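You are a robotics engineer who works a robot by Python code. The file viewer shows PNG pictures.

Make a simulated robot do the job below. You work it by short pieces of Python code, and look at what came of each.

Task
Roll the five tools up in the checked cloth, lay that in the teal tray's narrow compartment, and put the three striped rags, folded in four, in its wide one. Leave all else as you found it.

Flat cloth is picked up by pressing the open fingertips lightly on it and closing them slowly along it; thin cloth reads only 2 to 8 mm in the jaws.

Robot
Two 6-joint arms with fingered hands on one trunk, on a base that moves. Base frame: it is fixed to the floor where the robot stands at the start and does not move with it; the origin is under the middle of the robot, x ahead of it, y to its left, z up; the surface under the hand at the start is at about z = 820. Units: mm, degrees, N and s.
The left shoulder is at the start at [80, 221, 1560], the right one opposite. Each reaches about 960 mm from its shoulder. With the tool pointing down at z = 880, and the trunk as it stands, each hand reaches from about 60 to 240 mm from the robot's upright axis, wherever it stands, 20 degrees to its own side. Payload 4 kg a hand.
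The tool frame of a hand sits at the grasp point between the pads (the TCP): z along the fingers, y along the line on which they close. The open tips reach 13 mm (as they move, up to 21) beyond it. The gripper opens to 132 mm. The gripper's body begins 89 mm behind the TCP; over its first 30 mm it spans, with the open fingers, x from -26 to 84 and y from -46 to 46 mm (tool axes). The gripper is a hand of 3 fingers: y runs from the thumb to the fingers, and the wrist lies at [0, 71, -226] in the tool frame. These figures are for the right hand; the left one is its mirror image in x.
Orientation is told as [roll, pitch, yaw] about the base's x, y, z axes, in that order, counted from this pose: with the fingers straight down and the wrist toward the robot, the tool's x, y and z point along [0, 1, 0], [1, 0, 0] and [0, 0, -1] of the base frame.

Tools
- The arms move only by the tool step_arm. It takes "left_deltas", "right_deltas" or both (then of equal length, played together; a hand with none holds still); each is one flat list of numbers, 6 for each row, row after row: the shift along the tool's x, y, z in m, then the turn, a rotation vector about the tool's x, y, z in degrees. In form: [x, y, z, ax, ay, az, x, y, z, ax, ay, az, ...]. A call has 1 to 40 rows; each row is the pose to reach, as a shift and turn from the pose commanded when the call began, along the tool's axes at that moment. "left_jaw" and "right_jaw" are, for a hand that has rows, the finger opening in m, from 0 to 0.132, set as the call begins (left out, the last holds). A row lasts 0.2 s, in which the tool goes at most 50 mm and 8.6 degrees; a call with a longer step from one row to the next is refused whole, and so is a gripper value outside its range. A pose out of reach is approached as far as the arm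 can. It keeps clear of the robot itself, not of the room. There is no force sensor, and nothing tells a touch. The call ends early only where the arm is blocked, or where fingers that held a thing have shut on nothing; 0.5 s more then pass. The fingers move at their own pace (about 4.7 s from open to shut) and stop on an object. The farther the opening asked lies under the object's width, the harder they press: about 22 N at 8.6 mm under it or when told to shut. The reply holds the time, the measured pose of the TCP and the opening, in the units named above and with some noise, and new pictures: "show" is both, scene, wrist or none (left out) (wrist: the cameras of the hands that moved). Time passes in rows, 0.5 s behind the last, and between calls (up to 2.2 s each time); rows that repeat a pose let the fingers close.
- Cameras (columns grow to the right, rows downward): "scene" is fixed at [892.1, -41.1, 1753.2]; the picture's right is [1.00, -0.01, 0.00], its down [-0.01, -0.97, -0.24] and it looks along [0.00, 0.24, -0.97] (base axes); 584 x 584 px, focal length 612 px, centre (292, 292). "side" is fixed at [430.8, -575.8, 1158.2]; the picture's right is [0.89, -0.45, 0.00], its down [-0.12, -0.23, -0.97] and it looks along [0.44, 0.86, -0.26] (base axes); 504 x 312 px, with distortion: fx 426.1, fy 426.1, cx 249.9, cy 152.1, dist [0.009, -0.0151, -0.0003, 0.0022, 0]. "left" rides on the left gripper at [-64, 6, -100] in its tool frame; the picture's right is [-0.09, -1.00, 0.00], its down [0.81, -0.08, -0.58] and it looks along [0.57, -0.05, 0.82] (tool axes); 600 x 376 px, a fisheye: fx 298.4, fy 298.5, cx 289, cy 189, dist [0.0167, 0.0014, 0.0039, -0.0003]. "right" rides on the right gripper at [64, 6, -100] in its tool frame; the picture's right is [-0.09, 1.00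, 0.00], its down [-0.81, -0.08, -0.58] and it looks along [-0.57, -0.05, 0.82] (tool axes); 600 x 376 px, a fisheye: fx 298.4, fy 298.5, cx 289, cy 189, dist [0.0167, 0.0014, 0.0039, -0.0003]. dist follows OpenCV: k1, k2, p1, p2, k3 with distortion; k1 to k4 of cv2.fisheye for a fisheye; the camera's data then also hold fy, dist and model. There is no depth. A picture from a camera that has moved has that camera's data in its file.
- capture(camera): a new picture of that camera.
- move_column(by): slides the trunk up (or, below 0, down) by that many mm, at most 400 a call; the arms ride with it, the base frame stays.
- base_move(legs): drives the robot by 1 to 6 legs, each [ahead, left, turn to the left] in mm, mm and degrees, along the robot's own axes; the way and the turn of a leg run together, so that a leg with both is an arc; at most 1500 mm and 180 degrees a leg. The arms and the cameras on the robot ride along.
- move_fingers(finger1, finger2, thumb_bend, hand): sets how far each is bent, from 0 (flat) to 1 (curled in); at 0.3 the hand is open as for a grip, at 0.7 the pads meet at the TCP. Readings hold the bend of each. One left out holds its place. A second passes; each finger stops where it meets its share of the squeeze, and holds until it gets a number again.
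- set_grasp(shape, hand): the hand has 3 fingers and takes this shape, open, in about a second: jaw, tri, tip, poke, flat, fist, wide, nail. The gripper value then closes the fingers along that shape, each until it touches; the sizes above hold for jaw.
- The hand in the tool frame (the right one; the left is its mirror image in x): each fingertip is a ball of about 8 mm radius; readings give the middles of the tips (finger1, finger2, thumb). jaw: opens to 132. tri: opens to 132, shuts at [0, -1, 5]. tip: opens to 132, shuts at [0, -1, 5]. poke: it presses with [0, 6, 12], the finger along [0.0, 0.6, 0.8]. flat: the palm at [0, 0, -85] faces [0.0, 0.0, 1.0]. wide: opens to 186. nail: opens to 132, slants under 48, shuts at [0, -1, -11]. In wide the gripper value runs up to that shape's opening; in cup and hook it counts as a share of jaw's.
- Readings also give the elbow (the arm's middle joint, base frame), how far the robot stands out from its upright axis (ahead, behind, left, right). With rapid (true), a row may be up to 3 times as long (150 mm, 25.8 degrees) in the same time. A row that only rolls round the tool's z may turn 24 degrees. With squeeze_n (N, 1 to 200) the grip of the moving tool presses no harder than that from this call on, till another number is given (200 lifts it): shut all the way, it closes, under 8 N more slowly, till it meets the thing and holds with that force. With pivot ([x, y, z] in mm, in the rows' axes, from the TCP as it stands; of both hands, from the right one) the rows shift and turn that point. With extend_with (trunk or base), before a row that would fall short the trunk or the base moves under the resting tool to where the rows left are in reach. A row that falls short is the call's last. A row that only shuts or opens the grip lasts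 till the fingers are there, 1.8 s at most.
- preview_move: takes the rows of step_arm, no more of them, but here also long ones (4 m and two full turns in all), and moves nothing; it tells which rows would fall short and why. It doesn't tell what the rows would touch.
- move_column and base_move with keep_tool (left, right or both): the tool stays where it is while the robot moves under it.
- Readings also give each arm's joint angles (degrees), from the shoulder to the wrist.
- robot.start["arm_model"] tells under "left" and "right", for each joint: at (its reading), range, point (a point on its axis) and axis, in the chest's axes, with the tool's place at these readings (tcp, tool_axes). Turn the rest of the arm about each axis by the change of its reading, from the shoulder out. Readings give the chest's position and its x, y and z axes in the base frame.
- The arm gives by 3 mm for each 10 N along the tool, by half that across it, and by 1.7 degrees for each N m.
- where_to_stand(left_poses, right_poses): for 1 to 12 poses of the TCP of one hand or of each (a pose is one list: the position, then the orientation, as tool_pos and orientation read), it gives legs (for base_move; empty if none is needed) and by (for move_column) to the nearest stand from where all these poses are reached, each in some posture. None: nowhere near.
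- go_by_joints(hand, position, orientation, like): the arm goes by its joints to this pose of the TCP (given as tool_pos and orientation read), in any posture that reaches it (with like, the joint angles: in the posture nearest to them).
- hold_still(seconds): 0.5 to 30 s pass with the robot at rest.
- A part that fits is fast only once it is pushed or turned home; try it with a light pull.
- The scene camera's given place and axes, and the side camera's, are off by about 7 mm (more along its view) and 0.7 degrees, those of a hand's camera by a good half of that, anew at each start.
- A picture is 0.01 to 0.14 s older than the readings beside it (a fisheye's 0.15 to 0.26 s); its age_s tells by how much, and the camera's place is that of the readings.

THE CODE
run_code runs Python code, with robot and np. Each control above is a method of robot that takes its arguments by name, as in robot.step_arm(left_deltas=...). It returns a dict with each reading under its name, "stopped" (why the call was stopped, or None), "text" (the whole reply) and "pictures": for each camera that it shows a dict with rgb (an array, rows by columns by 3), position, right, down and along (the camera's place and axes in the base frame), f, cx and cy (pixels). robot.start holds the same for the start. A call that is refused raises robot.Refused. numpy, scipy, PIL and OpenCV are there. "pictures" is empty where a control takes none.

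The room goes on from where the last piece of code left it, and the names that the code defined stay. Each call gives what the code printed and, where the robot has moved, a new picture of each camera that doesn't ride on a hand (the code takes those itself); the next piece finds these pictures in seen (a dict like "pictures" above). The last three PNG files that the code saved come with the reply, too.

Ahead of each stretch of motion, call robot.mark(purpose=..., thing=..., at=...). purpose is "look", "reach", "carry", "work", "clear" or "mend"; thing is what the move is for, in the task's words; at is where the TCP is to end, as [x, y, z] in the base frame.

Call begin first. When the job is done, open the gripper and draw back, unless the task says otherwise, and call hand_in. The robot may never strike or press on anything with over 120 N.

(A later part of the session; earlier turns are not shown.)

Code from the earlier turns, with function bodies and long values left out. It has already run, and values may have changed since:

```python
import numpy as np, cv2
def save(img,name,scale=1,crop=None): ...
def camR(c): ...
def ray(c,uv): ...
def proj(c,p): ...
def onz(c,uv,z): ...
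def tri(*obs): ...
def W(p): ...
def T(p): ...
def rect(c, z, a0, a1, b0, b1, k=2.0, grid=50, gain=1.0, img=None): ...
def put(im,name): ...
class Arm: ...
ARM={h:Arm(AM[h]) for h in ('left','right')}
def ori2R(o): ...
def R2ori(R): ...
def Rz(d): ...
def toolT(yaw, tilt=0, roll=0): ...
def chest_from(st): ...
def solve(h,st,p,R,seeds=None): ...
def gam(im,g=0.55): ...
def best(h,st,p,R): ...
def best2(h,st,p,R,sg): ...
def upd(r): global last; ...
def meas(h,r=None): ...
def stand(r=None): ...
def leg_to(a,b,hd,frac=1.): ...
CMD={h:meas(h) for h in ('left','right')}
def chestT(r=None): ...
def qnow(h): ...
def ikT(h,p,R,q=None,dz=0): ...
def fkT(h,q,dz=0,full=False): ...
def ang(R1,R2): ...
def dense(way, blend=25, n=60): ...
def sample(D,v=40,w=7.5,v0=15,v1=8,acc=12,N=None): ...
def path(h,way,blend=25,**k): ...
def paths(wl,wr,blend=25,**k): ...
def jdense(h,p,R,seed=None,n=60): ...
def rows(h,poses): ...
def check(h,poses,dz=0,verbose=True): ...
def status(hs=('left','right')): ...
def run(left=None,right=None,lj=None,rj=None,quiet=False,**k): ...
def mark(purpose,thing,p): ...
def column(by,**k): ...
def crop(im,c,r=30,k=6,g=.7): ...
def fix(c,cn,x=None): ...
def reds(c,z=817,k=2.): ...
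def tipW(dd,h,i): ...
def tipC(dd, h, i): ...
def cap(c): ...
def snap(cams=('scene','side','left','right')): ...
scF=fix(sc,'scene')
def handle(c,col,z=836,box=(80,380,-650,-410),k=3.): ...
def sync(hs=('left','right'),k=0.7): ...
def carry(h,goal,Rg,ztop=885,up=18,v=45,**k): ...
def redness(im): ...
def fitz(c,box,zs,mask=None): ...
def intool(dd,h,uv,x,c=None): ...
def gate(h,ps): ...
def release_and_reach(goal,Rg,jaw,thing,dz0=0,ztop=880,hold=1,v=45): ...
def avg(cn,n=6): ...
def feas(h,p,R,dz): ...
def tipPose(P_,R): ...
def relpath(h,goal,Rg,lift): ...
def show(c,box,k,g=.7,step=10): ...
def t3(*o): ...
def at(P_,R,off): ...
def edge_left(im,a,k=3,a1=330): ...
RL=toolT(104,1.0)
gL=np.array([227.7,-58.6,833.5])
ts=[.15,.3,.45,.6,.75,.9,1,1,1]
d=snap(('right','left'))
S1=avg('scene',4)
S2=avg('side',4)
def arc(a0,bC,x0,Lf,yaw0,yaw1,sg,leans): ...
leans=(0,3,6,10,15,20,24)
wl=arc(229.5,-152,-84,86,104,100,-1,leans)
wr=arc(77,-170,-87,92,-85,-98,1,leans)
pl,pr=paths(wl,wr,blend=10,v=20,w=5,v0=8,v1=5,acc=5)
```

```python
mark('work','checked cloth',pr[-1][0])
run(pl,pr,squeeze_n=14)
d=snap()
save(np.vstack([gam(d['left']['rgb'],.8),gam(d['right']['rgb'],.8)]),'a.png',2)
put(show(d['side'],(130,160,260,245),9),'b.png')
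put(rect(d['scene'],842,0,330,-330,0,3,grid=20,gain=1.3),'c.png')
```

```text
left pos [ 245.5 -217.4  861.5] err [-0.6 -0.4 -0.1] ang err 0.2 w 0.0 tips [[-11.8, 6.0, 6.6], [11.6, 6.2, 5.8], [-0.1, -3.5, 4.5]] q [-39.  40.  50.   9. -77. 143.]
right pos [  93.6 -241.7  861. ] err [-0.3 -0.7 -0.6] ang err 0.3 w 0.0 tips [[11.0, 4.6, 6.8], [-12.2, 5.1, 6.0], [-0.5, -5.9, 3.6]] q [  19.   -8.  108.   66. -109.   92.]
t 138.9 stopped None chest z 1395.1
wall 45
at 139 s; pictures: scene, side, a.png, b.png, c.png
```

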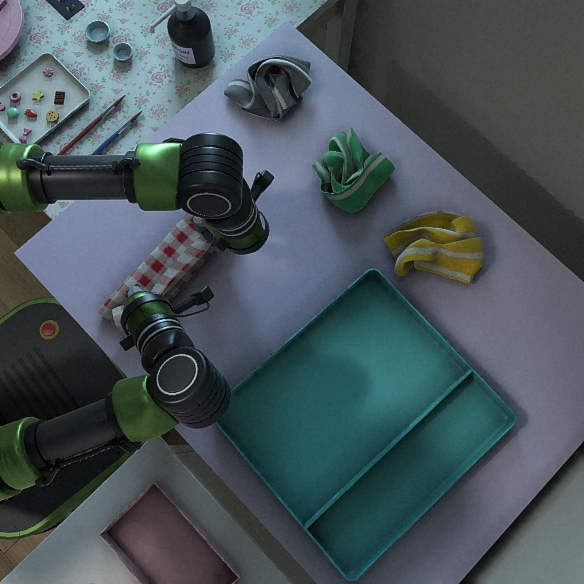

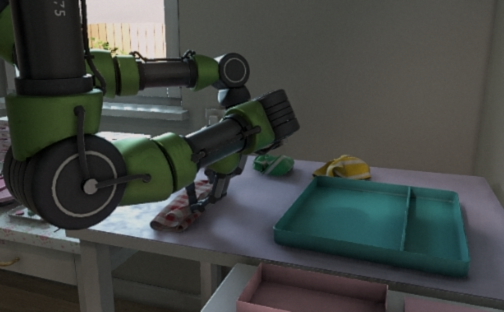

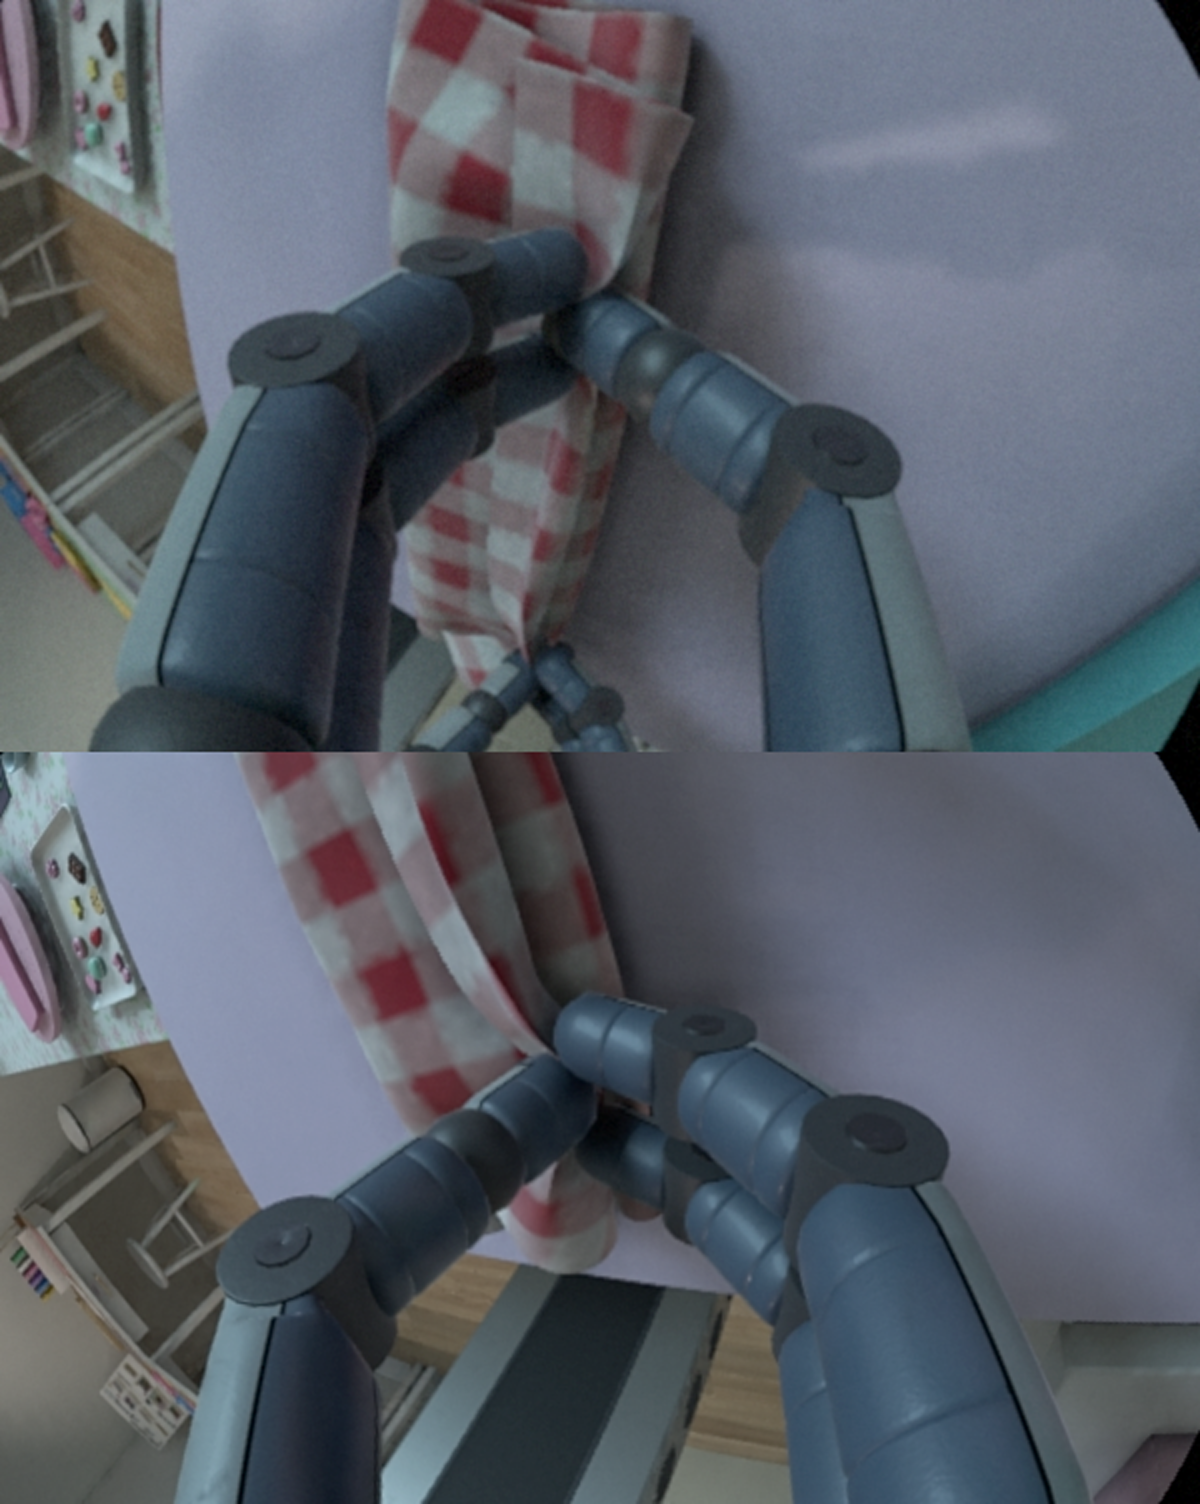

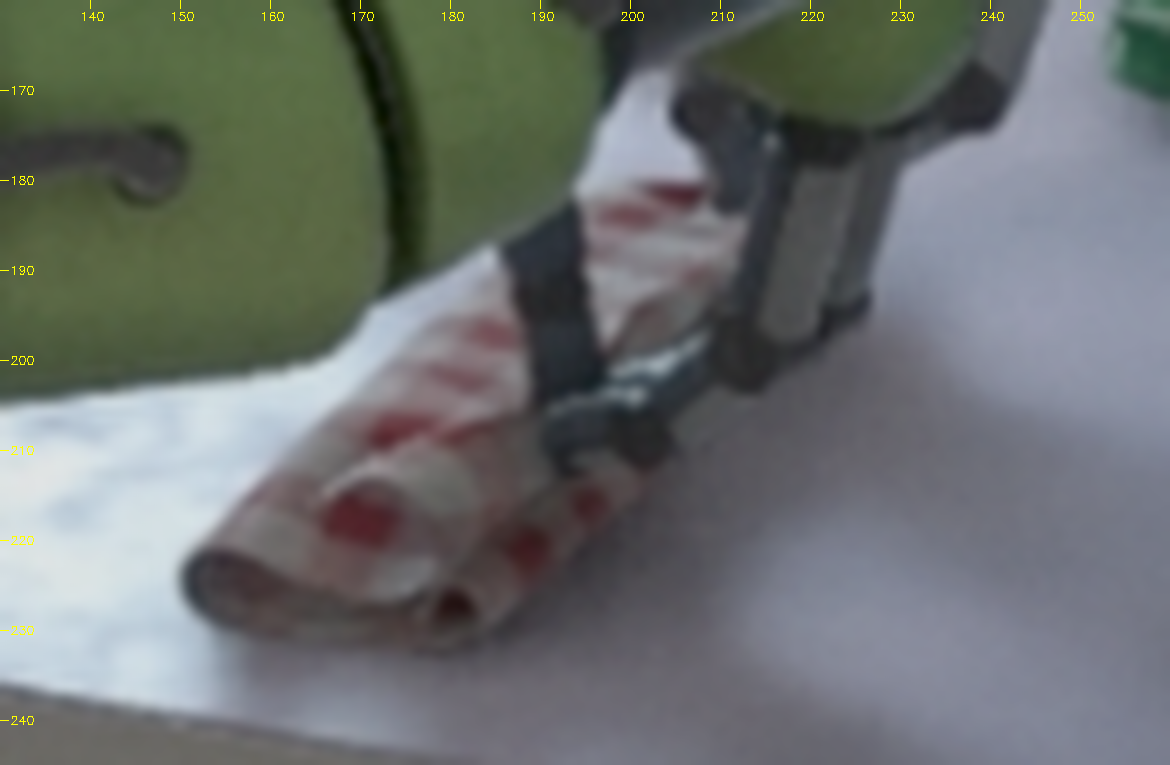

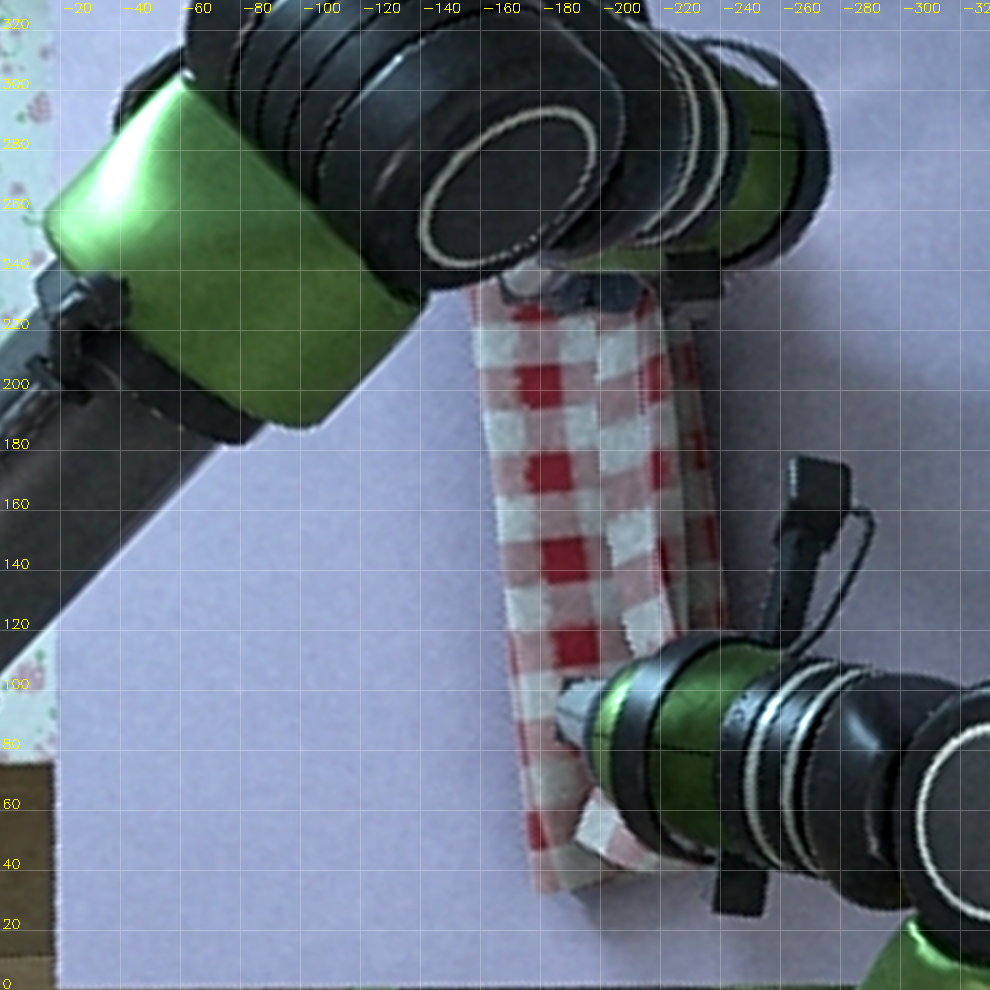

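```python
def relpath2(h,way,lift=4):
    p,R=CMD[h]; a=p+np.array([0,-3,lift])
    return [((p+a)/2,R),(a,R),(a,R)], dense([(a,R),(a+[3,-26,10],R)]+way,14)
hl,Dl=relpath2('left',[(np.array([290,-225,915.]),toolT(104,-10)),(np.array([330,-110,925.]),toolT(110,0))])
hr,Dr=relpath2('right',[(np.array([70,-285,885.]),toolT(-100,0))])
pl=hl+sample(Dl,v=32,v0=8,acc=6); pr=hr+sample(Dr,v=20,v0=8,acc=6)
gate('left',pl); gate('right',pr)
mark('clear','checked cloth',pr[-1][0])
run(pl,pr,lj=40,rj=60)
d=snap()
S1=avg('scene',4); S2=avg('side',4)
save(np.vstack([gam(d['left']['rgb'],.8),gam(d['right']['rgb'],.8)]),'a.png',2)
put(show(S2,(130,160,260,245),9),'b.png')
put(rect(S1,842,0,330,-330,0,3,grid=20,gain=1.3),'c.png')
```

```text
left rows 14 min margin 29 err 0.0 q end [-19.  29.  79.  28. -79. 136.] elbow min 43 j6 -79..-75
right rows 10 min margin 2 err 0.0 q end [  13.   -9.  121.   43. -112.   99.] elbow min 107 j6 -113..-109
left pos [ 329.9 -110.6  925.7] err [-0.1 -0.6  0.7] ang err 0.2 w 40.2 tips [[-12.0, 28.0, 4.8], [11.9, 28.0, 5.7], [-0.2, -28.8, 4.0]] q [-19.  28.  80.  28. -79. 136.]
right pos [  69.2 -284.8  884.8] err [-0.8  0.2 -0.2] ang err 0.1 w 60.1 tips [[11.9, 38.4, 5.2], [-12.1, 37.9, 5.2], [-0.4, -38.7, 4.6]] q [  14.  -10.  122.   43. -112.   98.]
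t 142.6 stopped None chest z 1395.1
wall 14
at 143 s; pictures: scene, side, a.png, b.png, c.png
```

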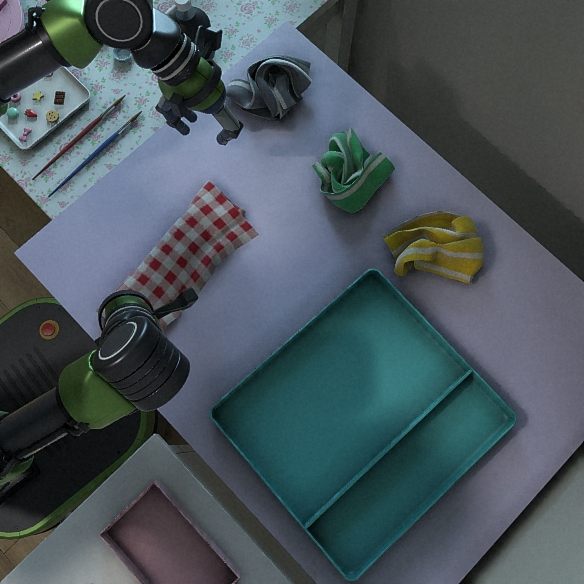

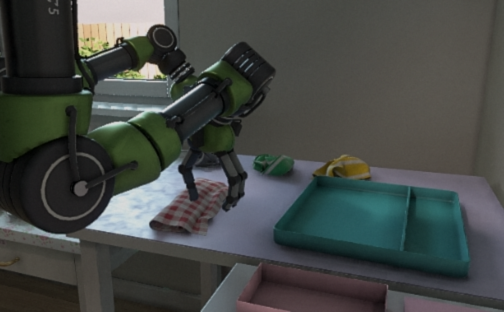

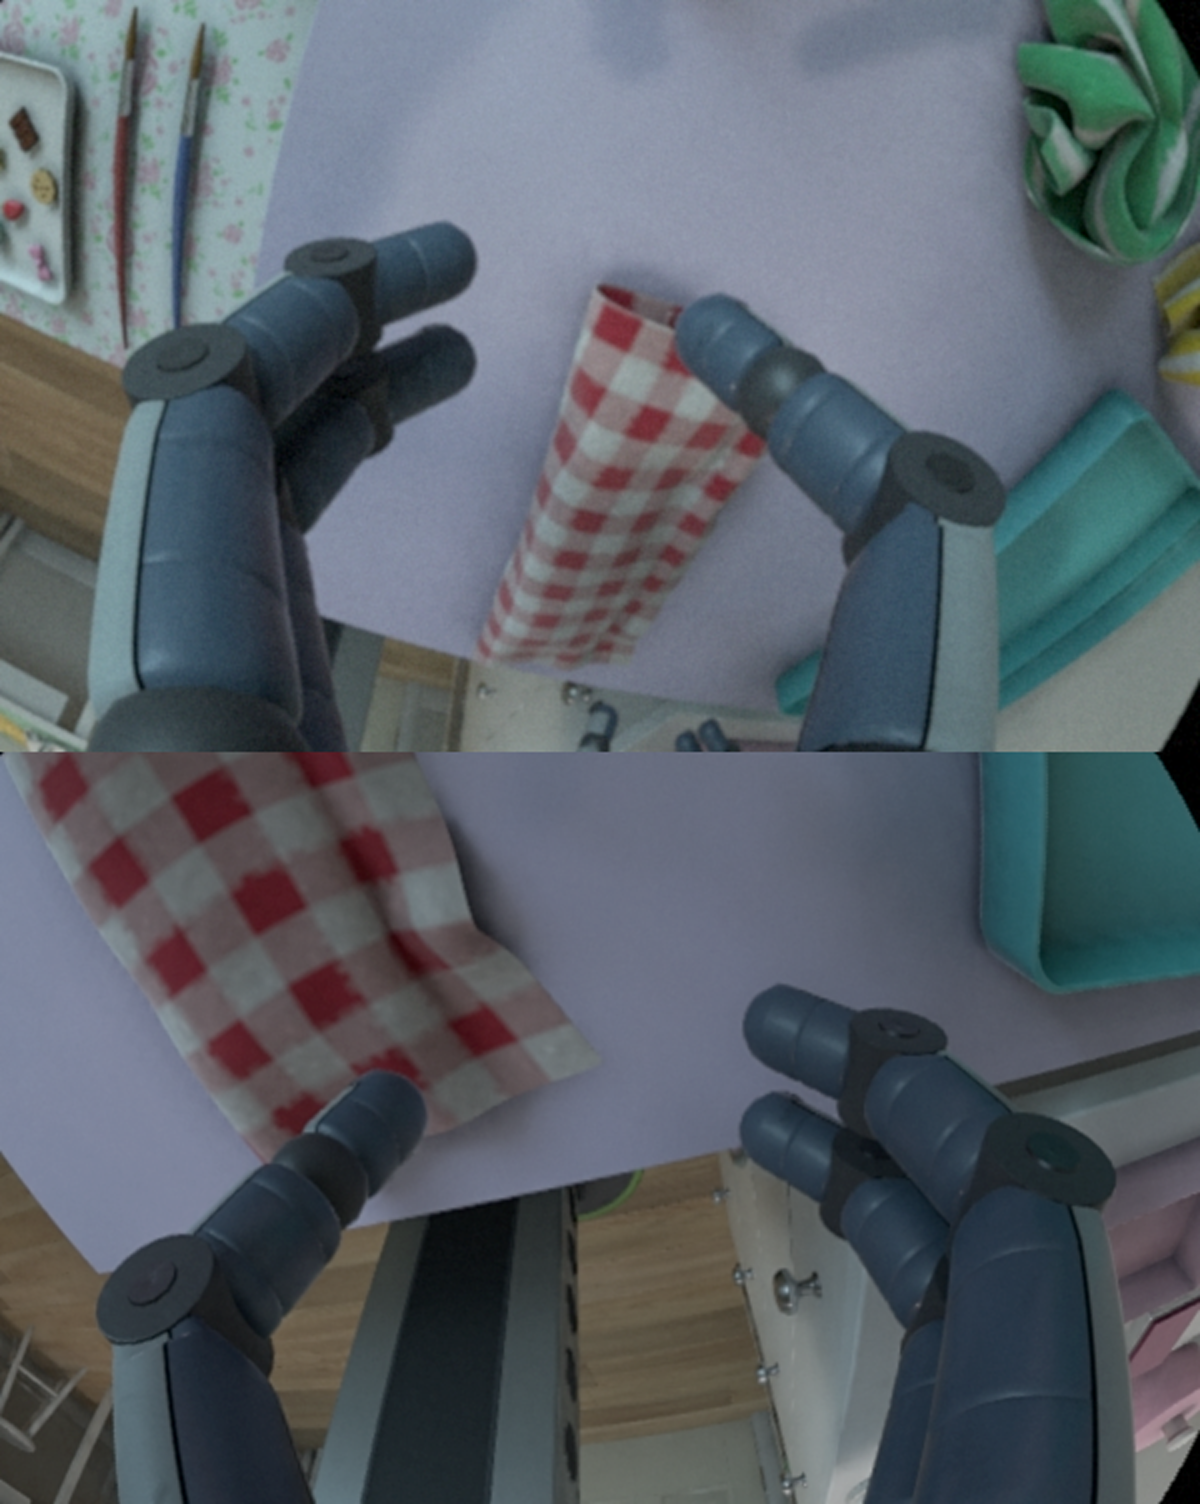

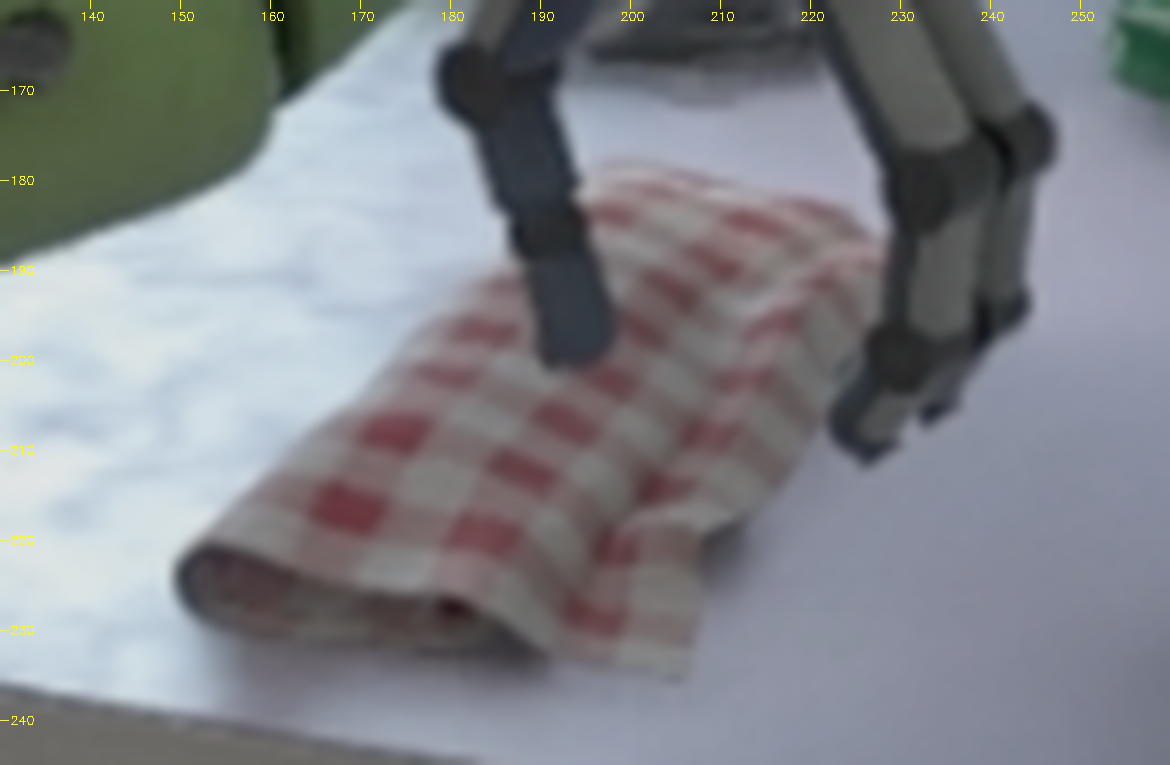

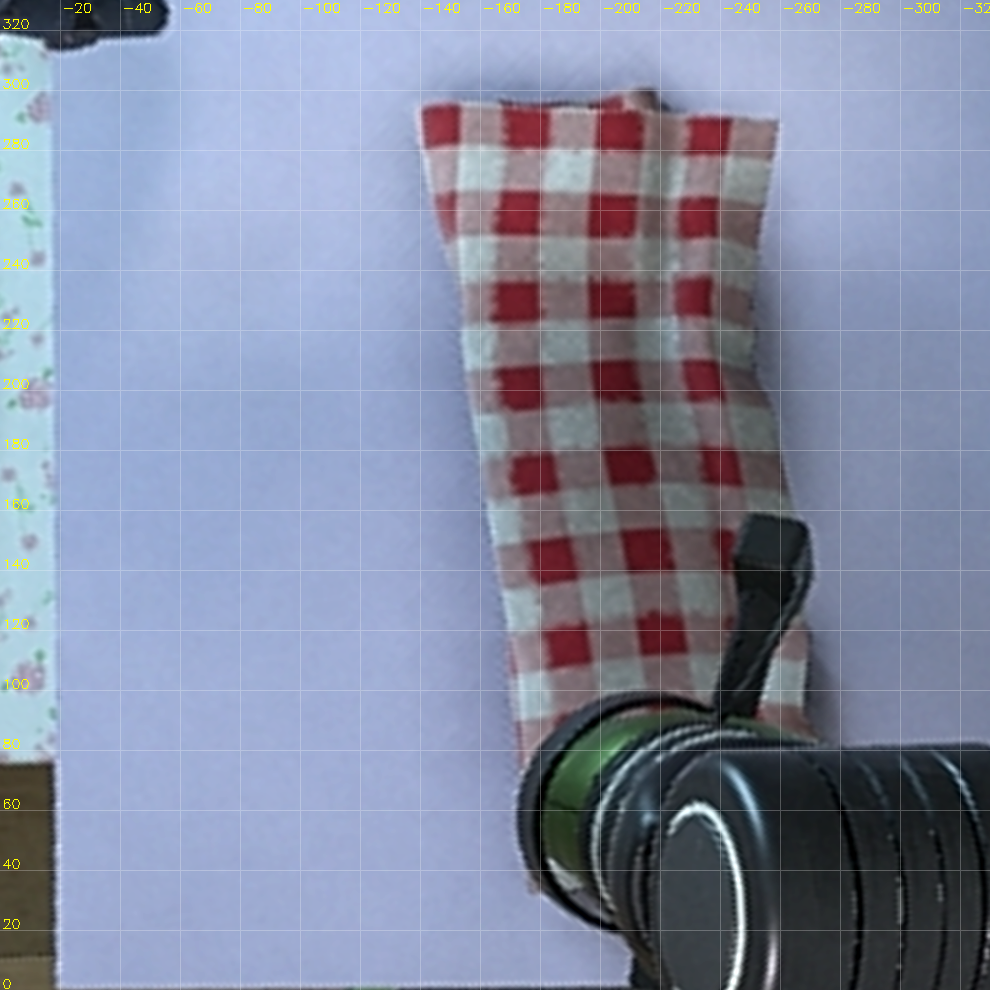

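```python
L1=avg('left',4); R1=avg('right',4)
put(show(S1,(115,175,265,325),8),'a.png'); put(show(L1,(230,130,400,345),5.5,.7),'b.png'); put(show(R1,(0,0,320,230),4,.7,20),'c.png')
```

```text
at 143 s; pictures: a.png, b.png, c.png
```

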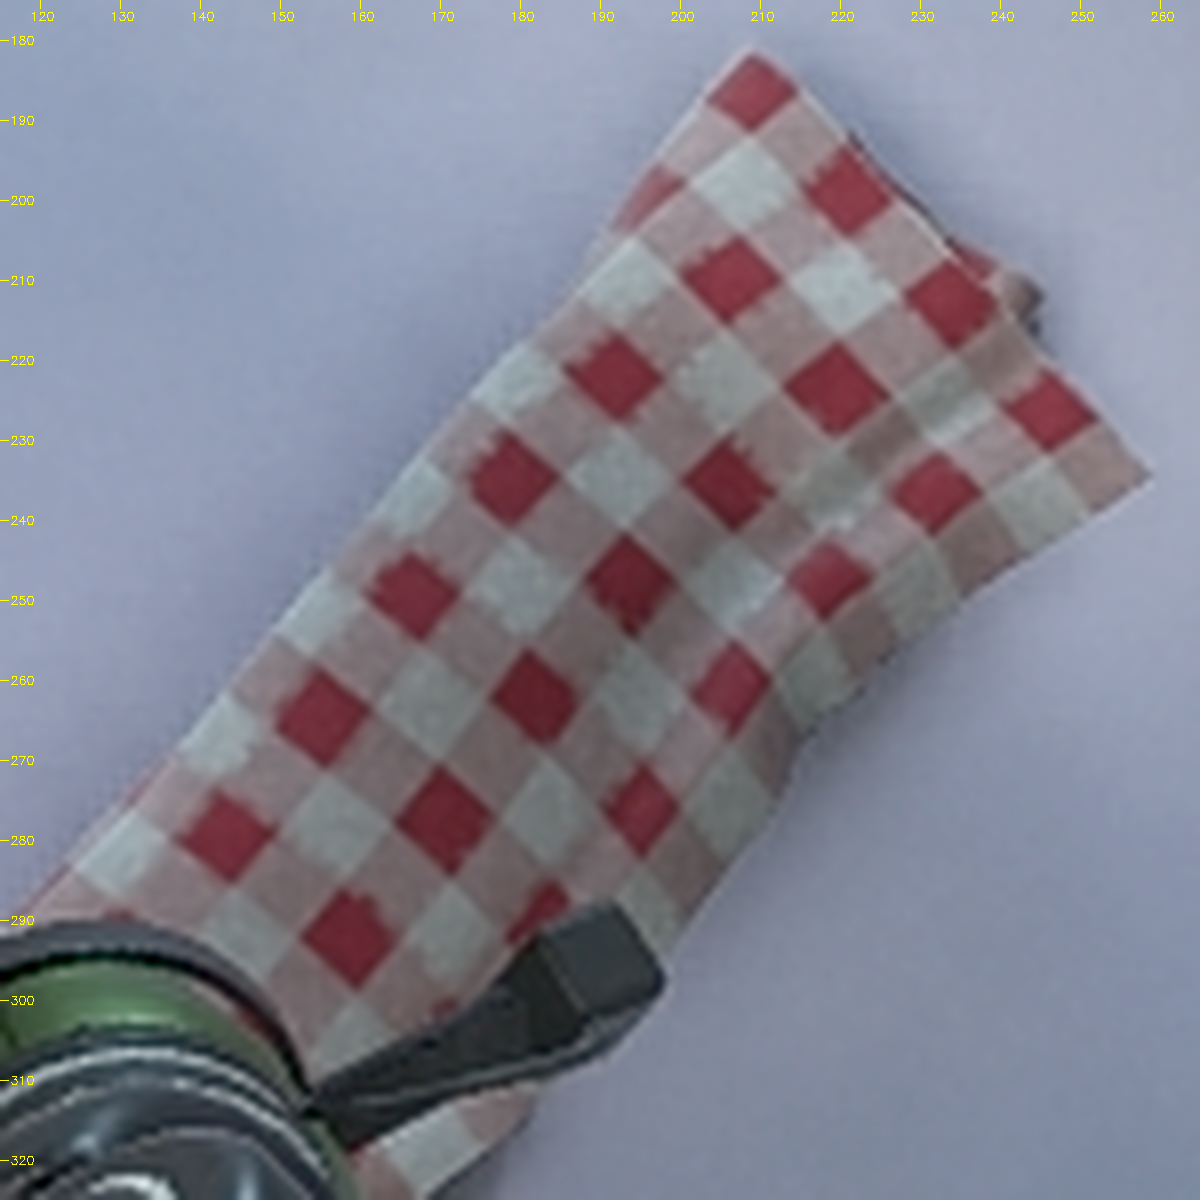

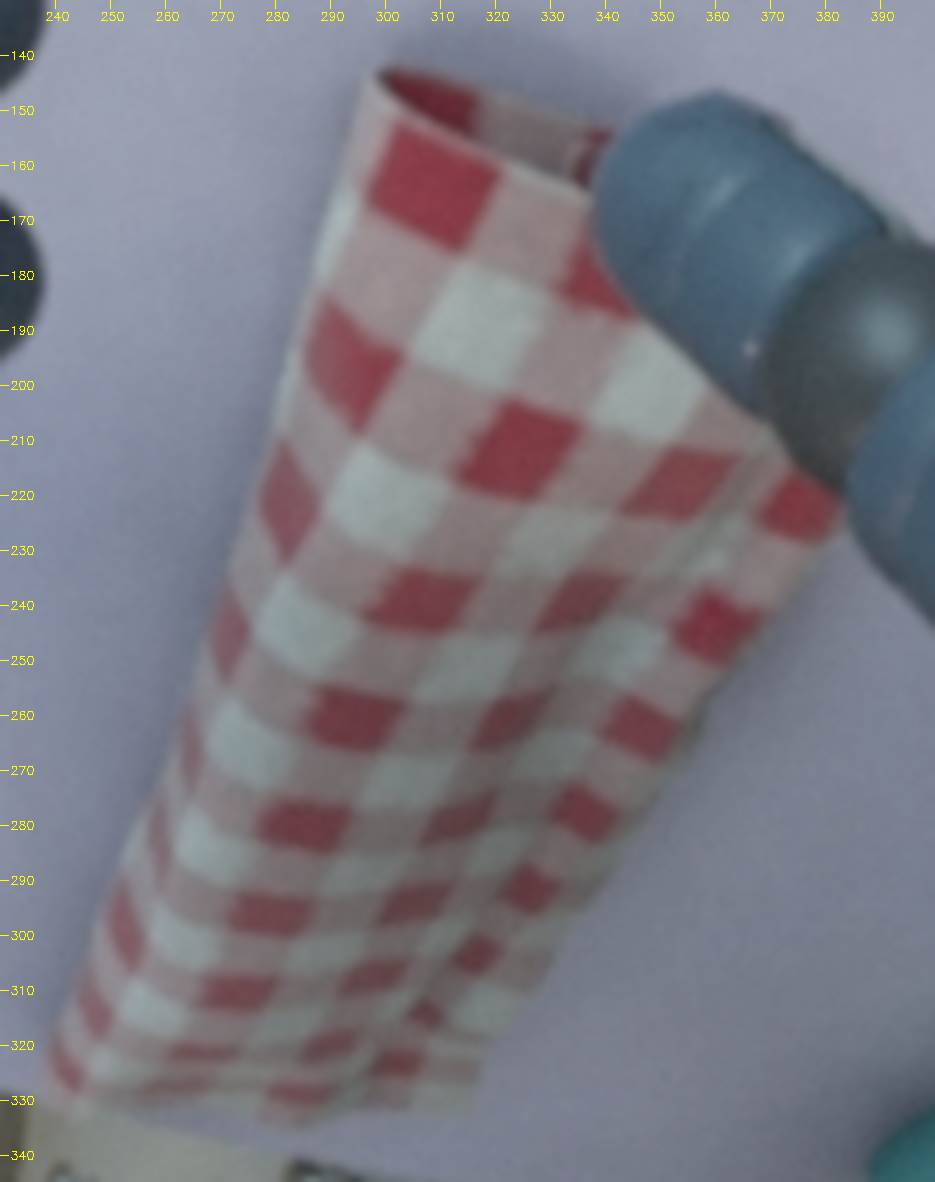

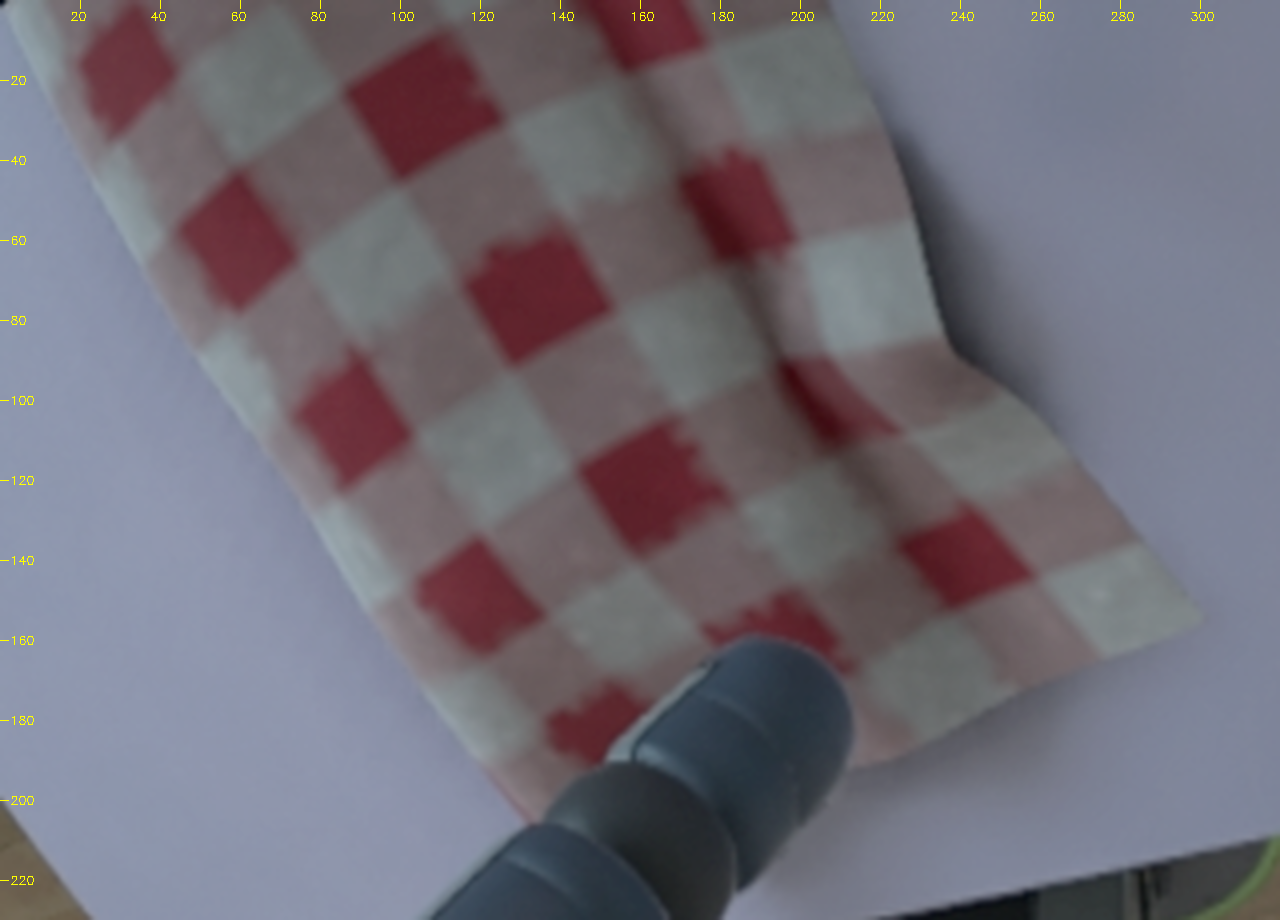

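```python
print(status())
S1=avg('scene',4); S2=avg('side',4); L1=avg('left',3); R1=avg('right',3)
put(rect(S1,830,-20,620,20,-760,1.5,50,1.0),'a.png') if False else None
save(S1['rgb'],'s1.png',2)
save(S2['rgb'],'s2.png',2)
```

```text
left pos [ 329.9 -110.6  925.7] err [-0.1 -0.6  0.7] ang err 0.2 w 40.2 tips [[-12.0, 28.0, 4.8], [11.9, 28.0, 5.7], [-0.2, -28.8, 4.0]] q [-19.  28.  80.  28. -79. 136.]
right pos [  69.2 -284.8  884.8] err [-0.8  0.2 -0.2] ang err 0.1 w 60.1 tips [[11.9, 38.4, 5.2], [-12.1, 37.9, 5.2], [-0.4, -38.7, 4.6]] q [  14.  -10.  122.   43. -112.   98.]
t 142.6 stopped None chest z 1395.1
None
at 143 s; pictures: s1.png, s2.png
```

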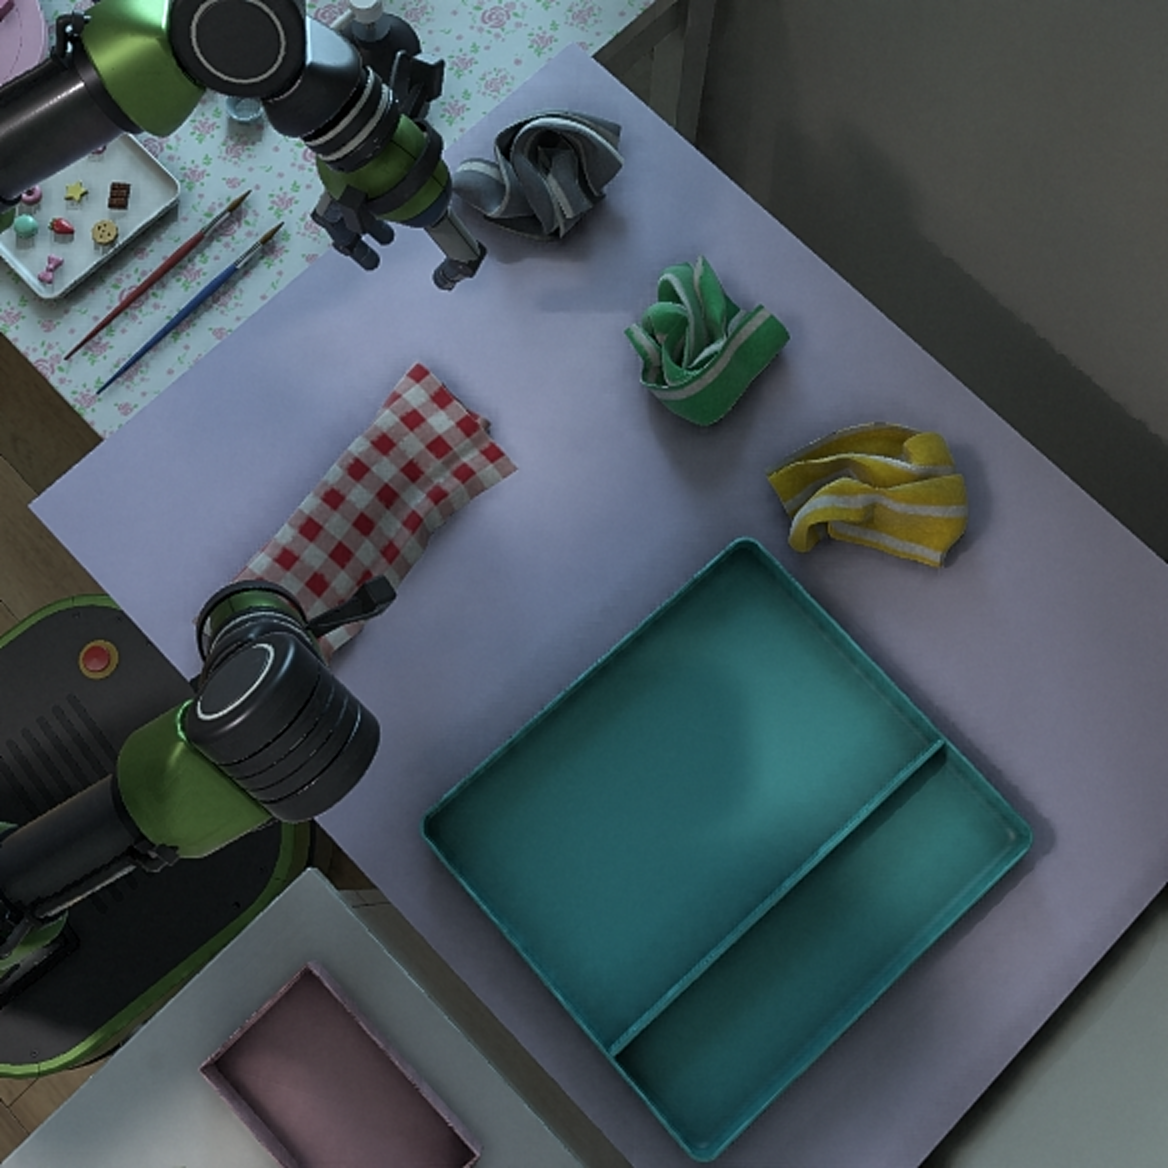

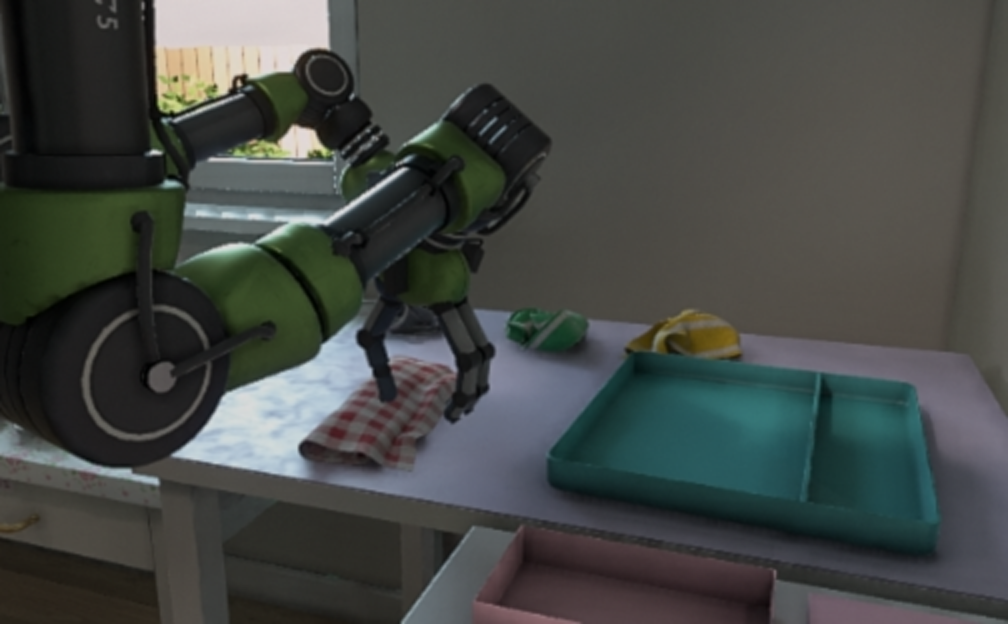

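```python
prs=[((178.8,235),(294,260.5)),((166.5,249.5),(285,280)),((155,264.8),(278.5,296)),((193.5,248),(323,261)),((181.8,262),(313,279)),((206.3,261),(346,262.5))]
for s,l in prs:
    print(t3((S1,s),(L1,l)))
save(gam(L1['rgb'],0.7) if True else L1['rgb'],'l1.png',2)
save(gam(R1['rgb'],0.7),'r1.png',2)
put(show(S2,(130,160,260,250),8,0.7,10),'s2.png')
```

```text
(array([ 200. , -175.9,  847.6]), [0.1, 0.1])
(array([ 170.9, -180.2,  848.1]), [0.1, 0.1])
(array([ 142.3, -185.9,  847.6]), [0.4, 0.4])
(array([ 202.9, -204.8,  840.7]), [0.1, 0.1])
(array([ 175., -209.,  841.]), [0.1, 0.1])
(array([ 203.5, -231.6,  834.1]), [0.2, 0.2])
at 143 s; pictures: l1.png, r1.png, s2.png
```

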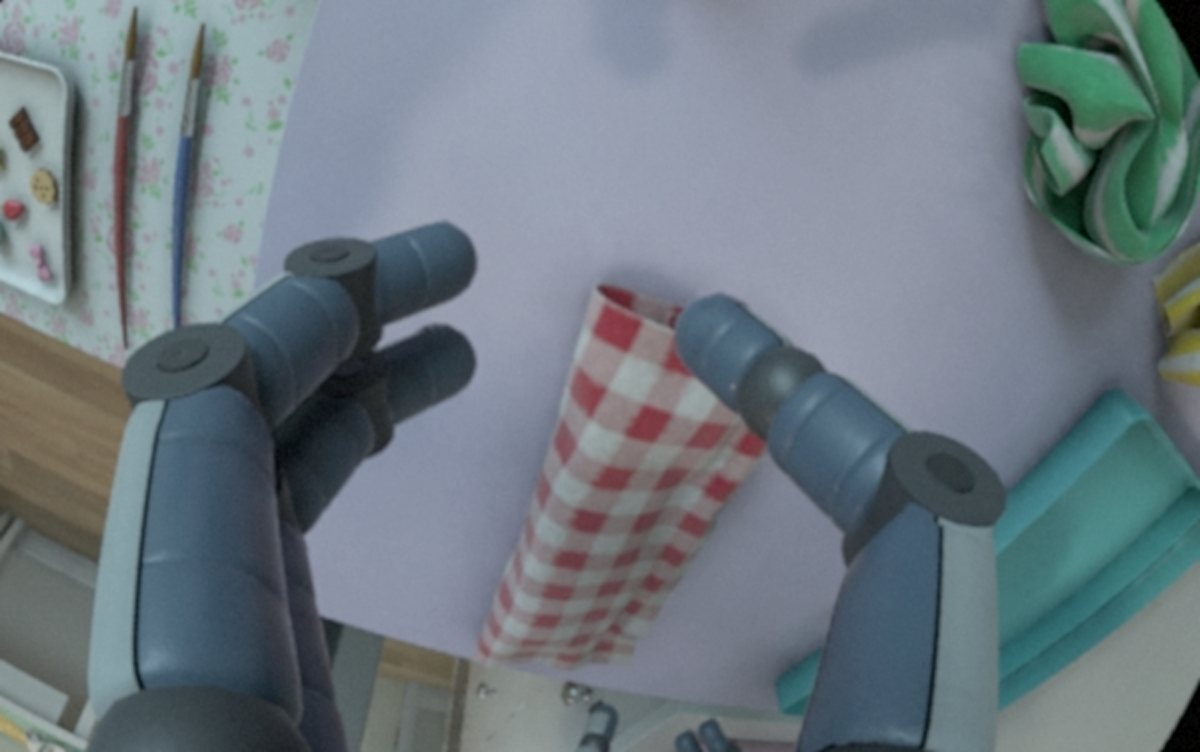

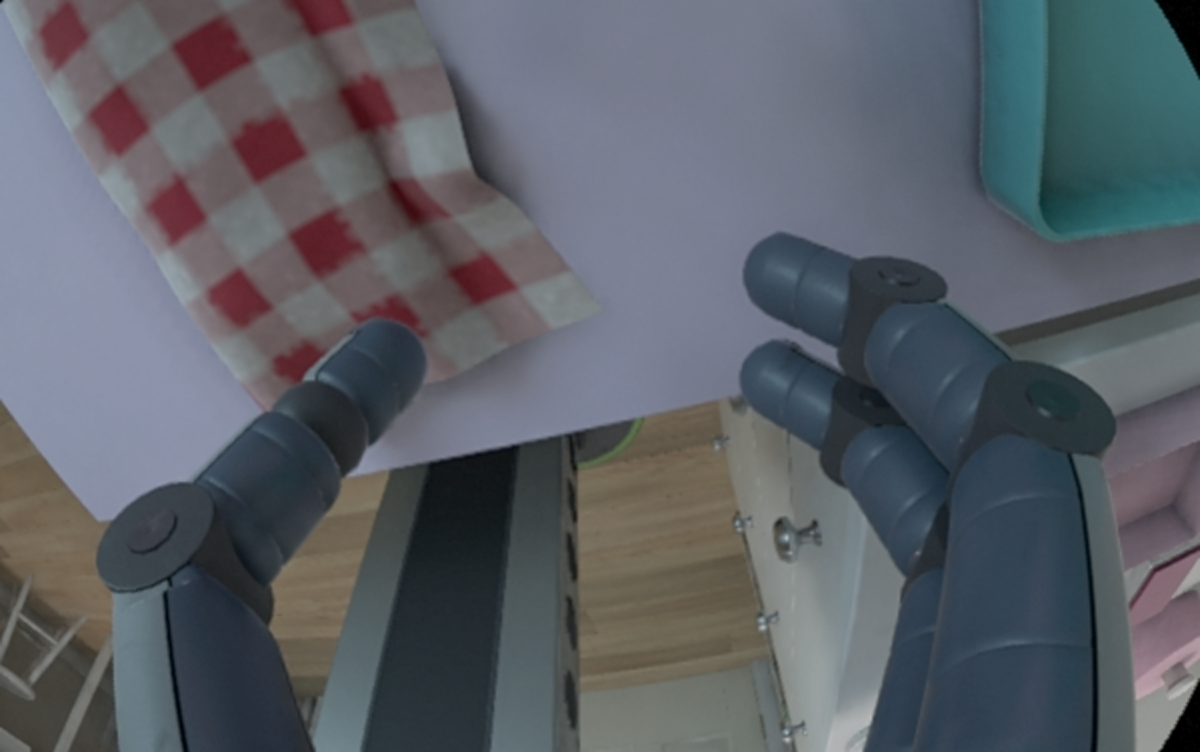

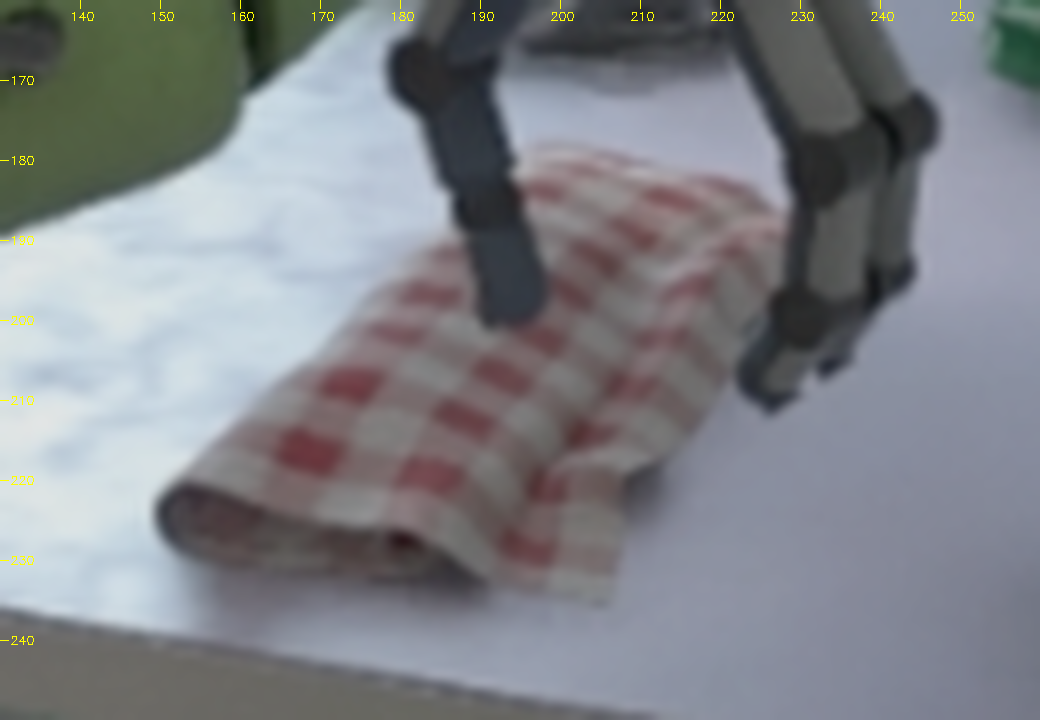

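```python
put(rect(scF,828,30,400,-390,-730,2.5,50,1.5),'a.png')
put(rect(S1,842,0,330,-110,-310,3.5,20,1.2),'b.png')
for yaw,seed in ((-93,[0,20,70,35,-90,95]),(87,[0,20,70,35,-90,-85])):
  for dz in (-60,-30,0,30,60):
    s='yaw %d dz %d: '%(yaw,dz)
    for nm,p,y in (('pick',(165,-195,836),yaw+10),('hi',(165,-195,900),yaw+10),('mid',(185,-450,915),yaw),('over',(203,-620,900),yaw),('place',(203,-666,850),yaw)):
        s+=' |'+nm
        for tl in ((0,) if nm in('pick','hi') else (-15,0,15)):
            q,e=ikT('right',np.array(p,float),toolT(y,tl),seed,dz)
            s+=' %d/%d%s'%(q[2],q[4],'!' if e>1 else '')
    print(s)
print(robot.start['arm_model']['right'].keys() if isinstance(robot.start['arm_model']['right'],dict) else None)
print(ARM['right'].__dict__.keys())
```

```text
Traceback (most recent call last):
  File "code74", line 1, in <module>
    put(rect(scF,828,30,400,-390,-730,2.5,50,1.5),'a.png')
        ~~~~^^^^^^^^^^^^^^^^^^^^^^^^^^^^^^^^^^^^^
  File "code5", line 16, in rect
    im=cv2.remap(c['rgb'] if img is None else img,uv[:,0].reshape(H,Wd),uv[:,1].reshape(H,Wd),cv2.INTER_CUBIC)
cv2.error: OpenCV(4.12.0) /io/opencv/modules/imgproc/src/imgwarp.cpp:1703: error: (-215:Assertion failed) !_map1.empty() in function 'remap'
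at 143 s; pictures: none, as the robot has not moved
```

```python
put(rect(scF,828,30,400,-730,-390,2.5,50,1.5),'a.png')
put(rect(S1,842,0,330,-310,-110,3.5,20,1.2),'b.png')
for yaw,seed in ((-93,[0,20,70,35,-90,95]),(87,[0,20,70,35,-90,-85])):
  for dz in (-60,-30,0,30,60):
    s='yaw %d dz %d: '%(yaw,dz)
    for nm,p,y in (('pick',(165,-195,836),yaw+10),('hi',(165,-195,900),yaw+10),('mid',(185,-450,915),yaw),('over',(203,-620,900),yaw),('place',(203,-666,850),yaw)):
        s+=' |'+nm
        for tl in ((0,) if nm in('pick','hi') else (-15,0,15)):
            q,e=ikT('right',np.array(p,float),toolT(y,tl),seed,dz)
            s+=' %d/%d%s'%(q[2],q[4],'!' if e>1 else '')
    print(s)
print(ARM['right'].__dict__.keys())
```

```text
yaw -93 dz -60:  |pick 106/-111 |hi 113/-115! |mid 105/-115! 98/-115! 88/-115! |over 77/-115! 64/-115! 44/-115! |place 62/-115! 42/-115! 29/-115!
yaw -93 dz -30:  |pick 102/-108 |hi 110/-115! |mid 102/-115! 95/-115! 85/-115! |over 74/-115! 60/-115! 38/-115! |place 57/-110 34/-111 25/-115!
yaw -93 dz 0:  |pick 98/-104 |hi 106/-112 |mid 98/-115! 92/-115! 81/-115! |over 70/-115! 56/-115! 27/-115! |place 51/-105 18/-102 22/-115!
yaw -93 dz 30:  |pick 93/-100 |hi 102/-108 |mid 95/-115! 88/-115! 77/-115! |over 66/-112 50/-115! 14/-111! |place 44/-100 22/-101! 22/-114!
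yaw -93 dz 60:  |pick 88/-97 |hi 98/-105 |mid 91/-113 84/-115! 72/-115! |over 61/-107 43/-110 22/-112! |place 34/-93 22/-100! 22/-112!
yaw 87 dz -60:  |pick 105/-114 |hi 112/-115! |mid 105/-112 108/-107 107/-102 |over 80/-97 88/-91 91/-84 |place 66/-85 75/-81 80/-75
yaw 87 dz -30:  |pick 101/-110 |hi 109/-115! |mid 103/-108 105/-104 104/-99 |over 77/-93 85/-87 88/-81 |place 62/-81 71/-77 75/-72
yaw 87 dz 0:  |pick 97/-107 |hi 105/-114 |mid 100/-104 102/-100 101/-97 |over 74/-89 81/-84 84/-78 |place 56/-76 66/-73 70/-68
yaw 87 dz 30:  |pick 92/-103 |hi 101/-111 |mid 96/-100 98/-96 97/-94 |over 69/-84 77/-80 79/-75 |place 50/-71 61/-68 64/-65
yaw 87 dz 60:  |pick 87/-99 |hi 97/-107 |mid 92/-95 94/-93 92/-91 |over 65/-79 72/-76 74/-72 |place 41/-65 54/-64 58/-62
dict_keys(['q0', 'rng', 'pt', 'ax', 'tcp', 'R0'])
at 143 s; pictures: a.png, b.png
```

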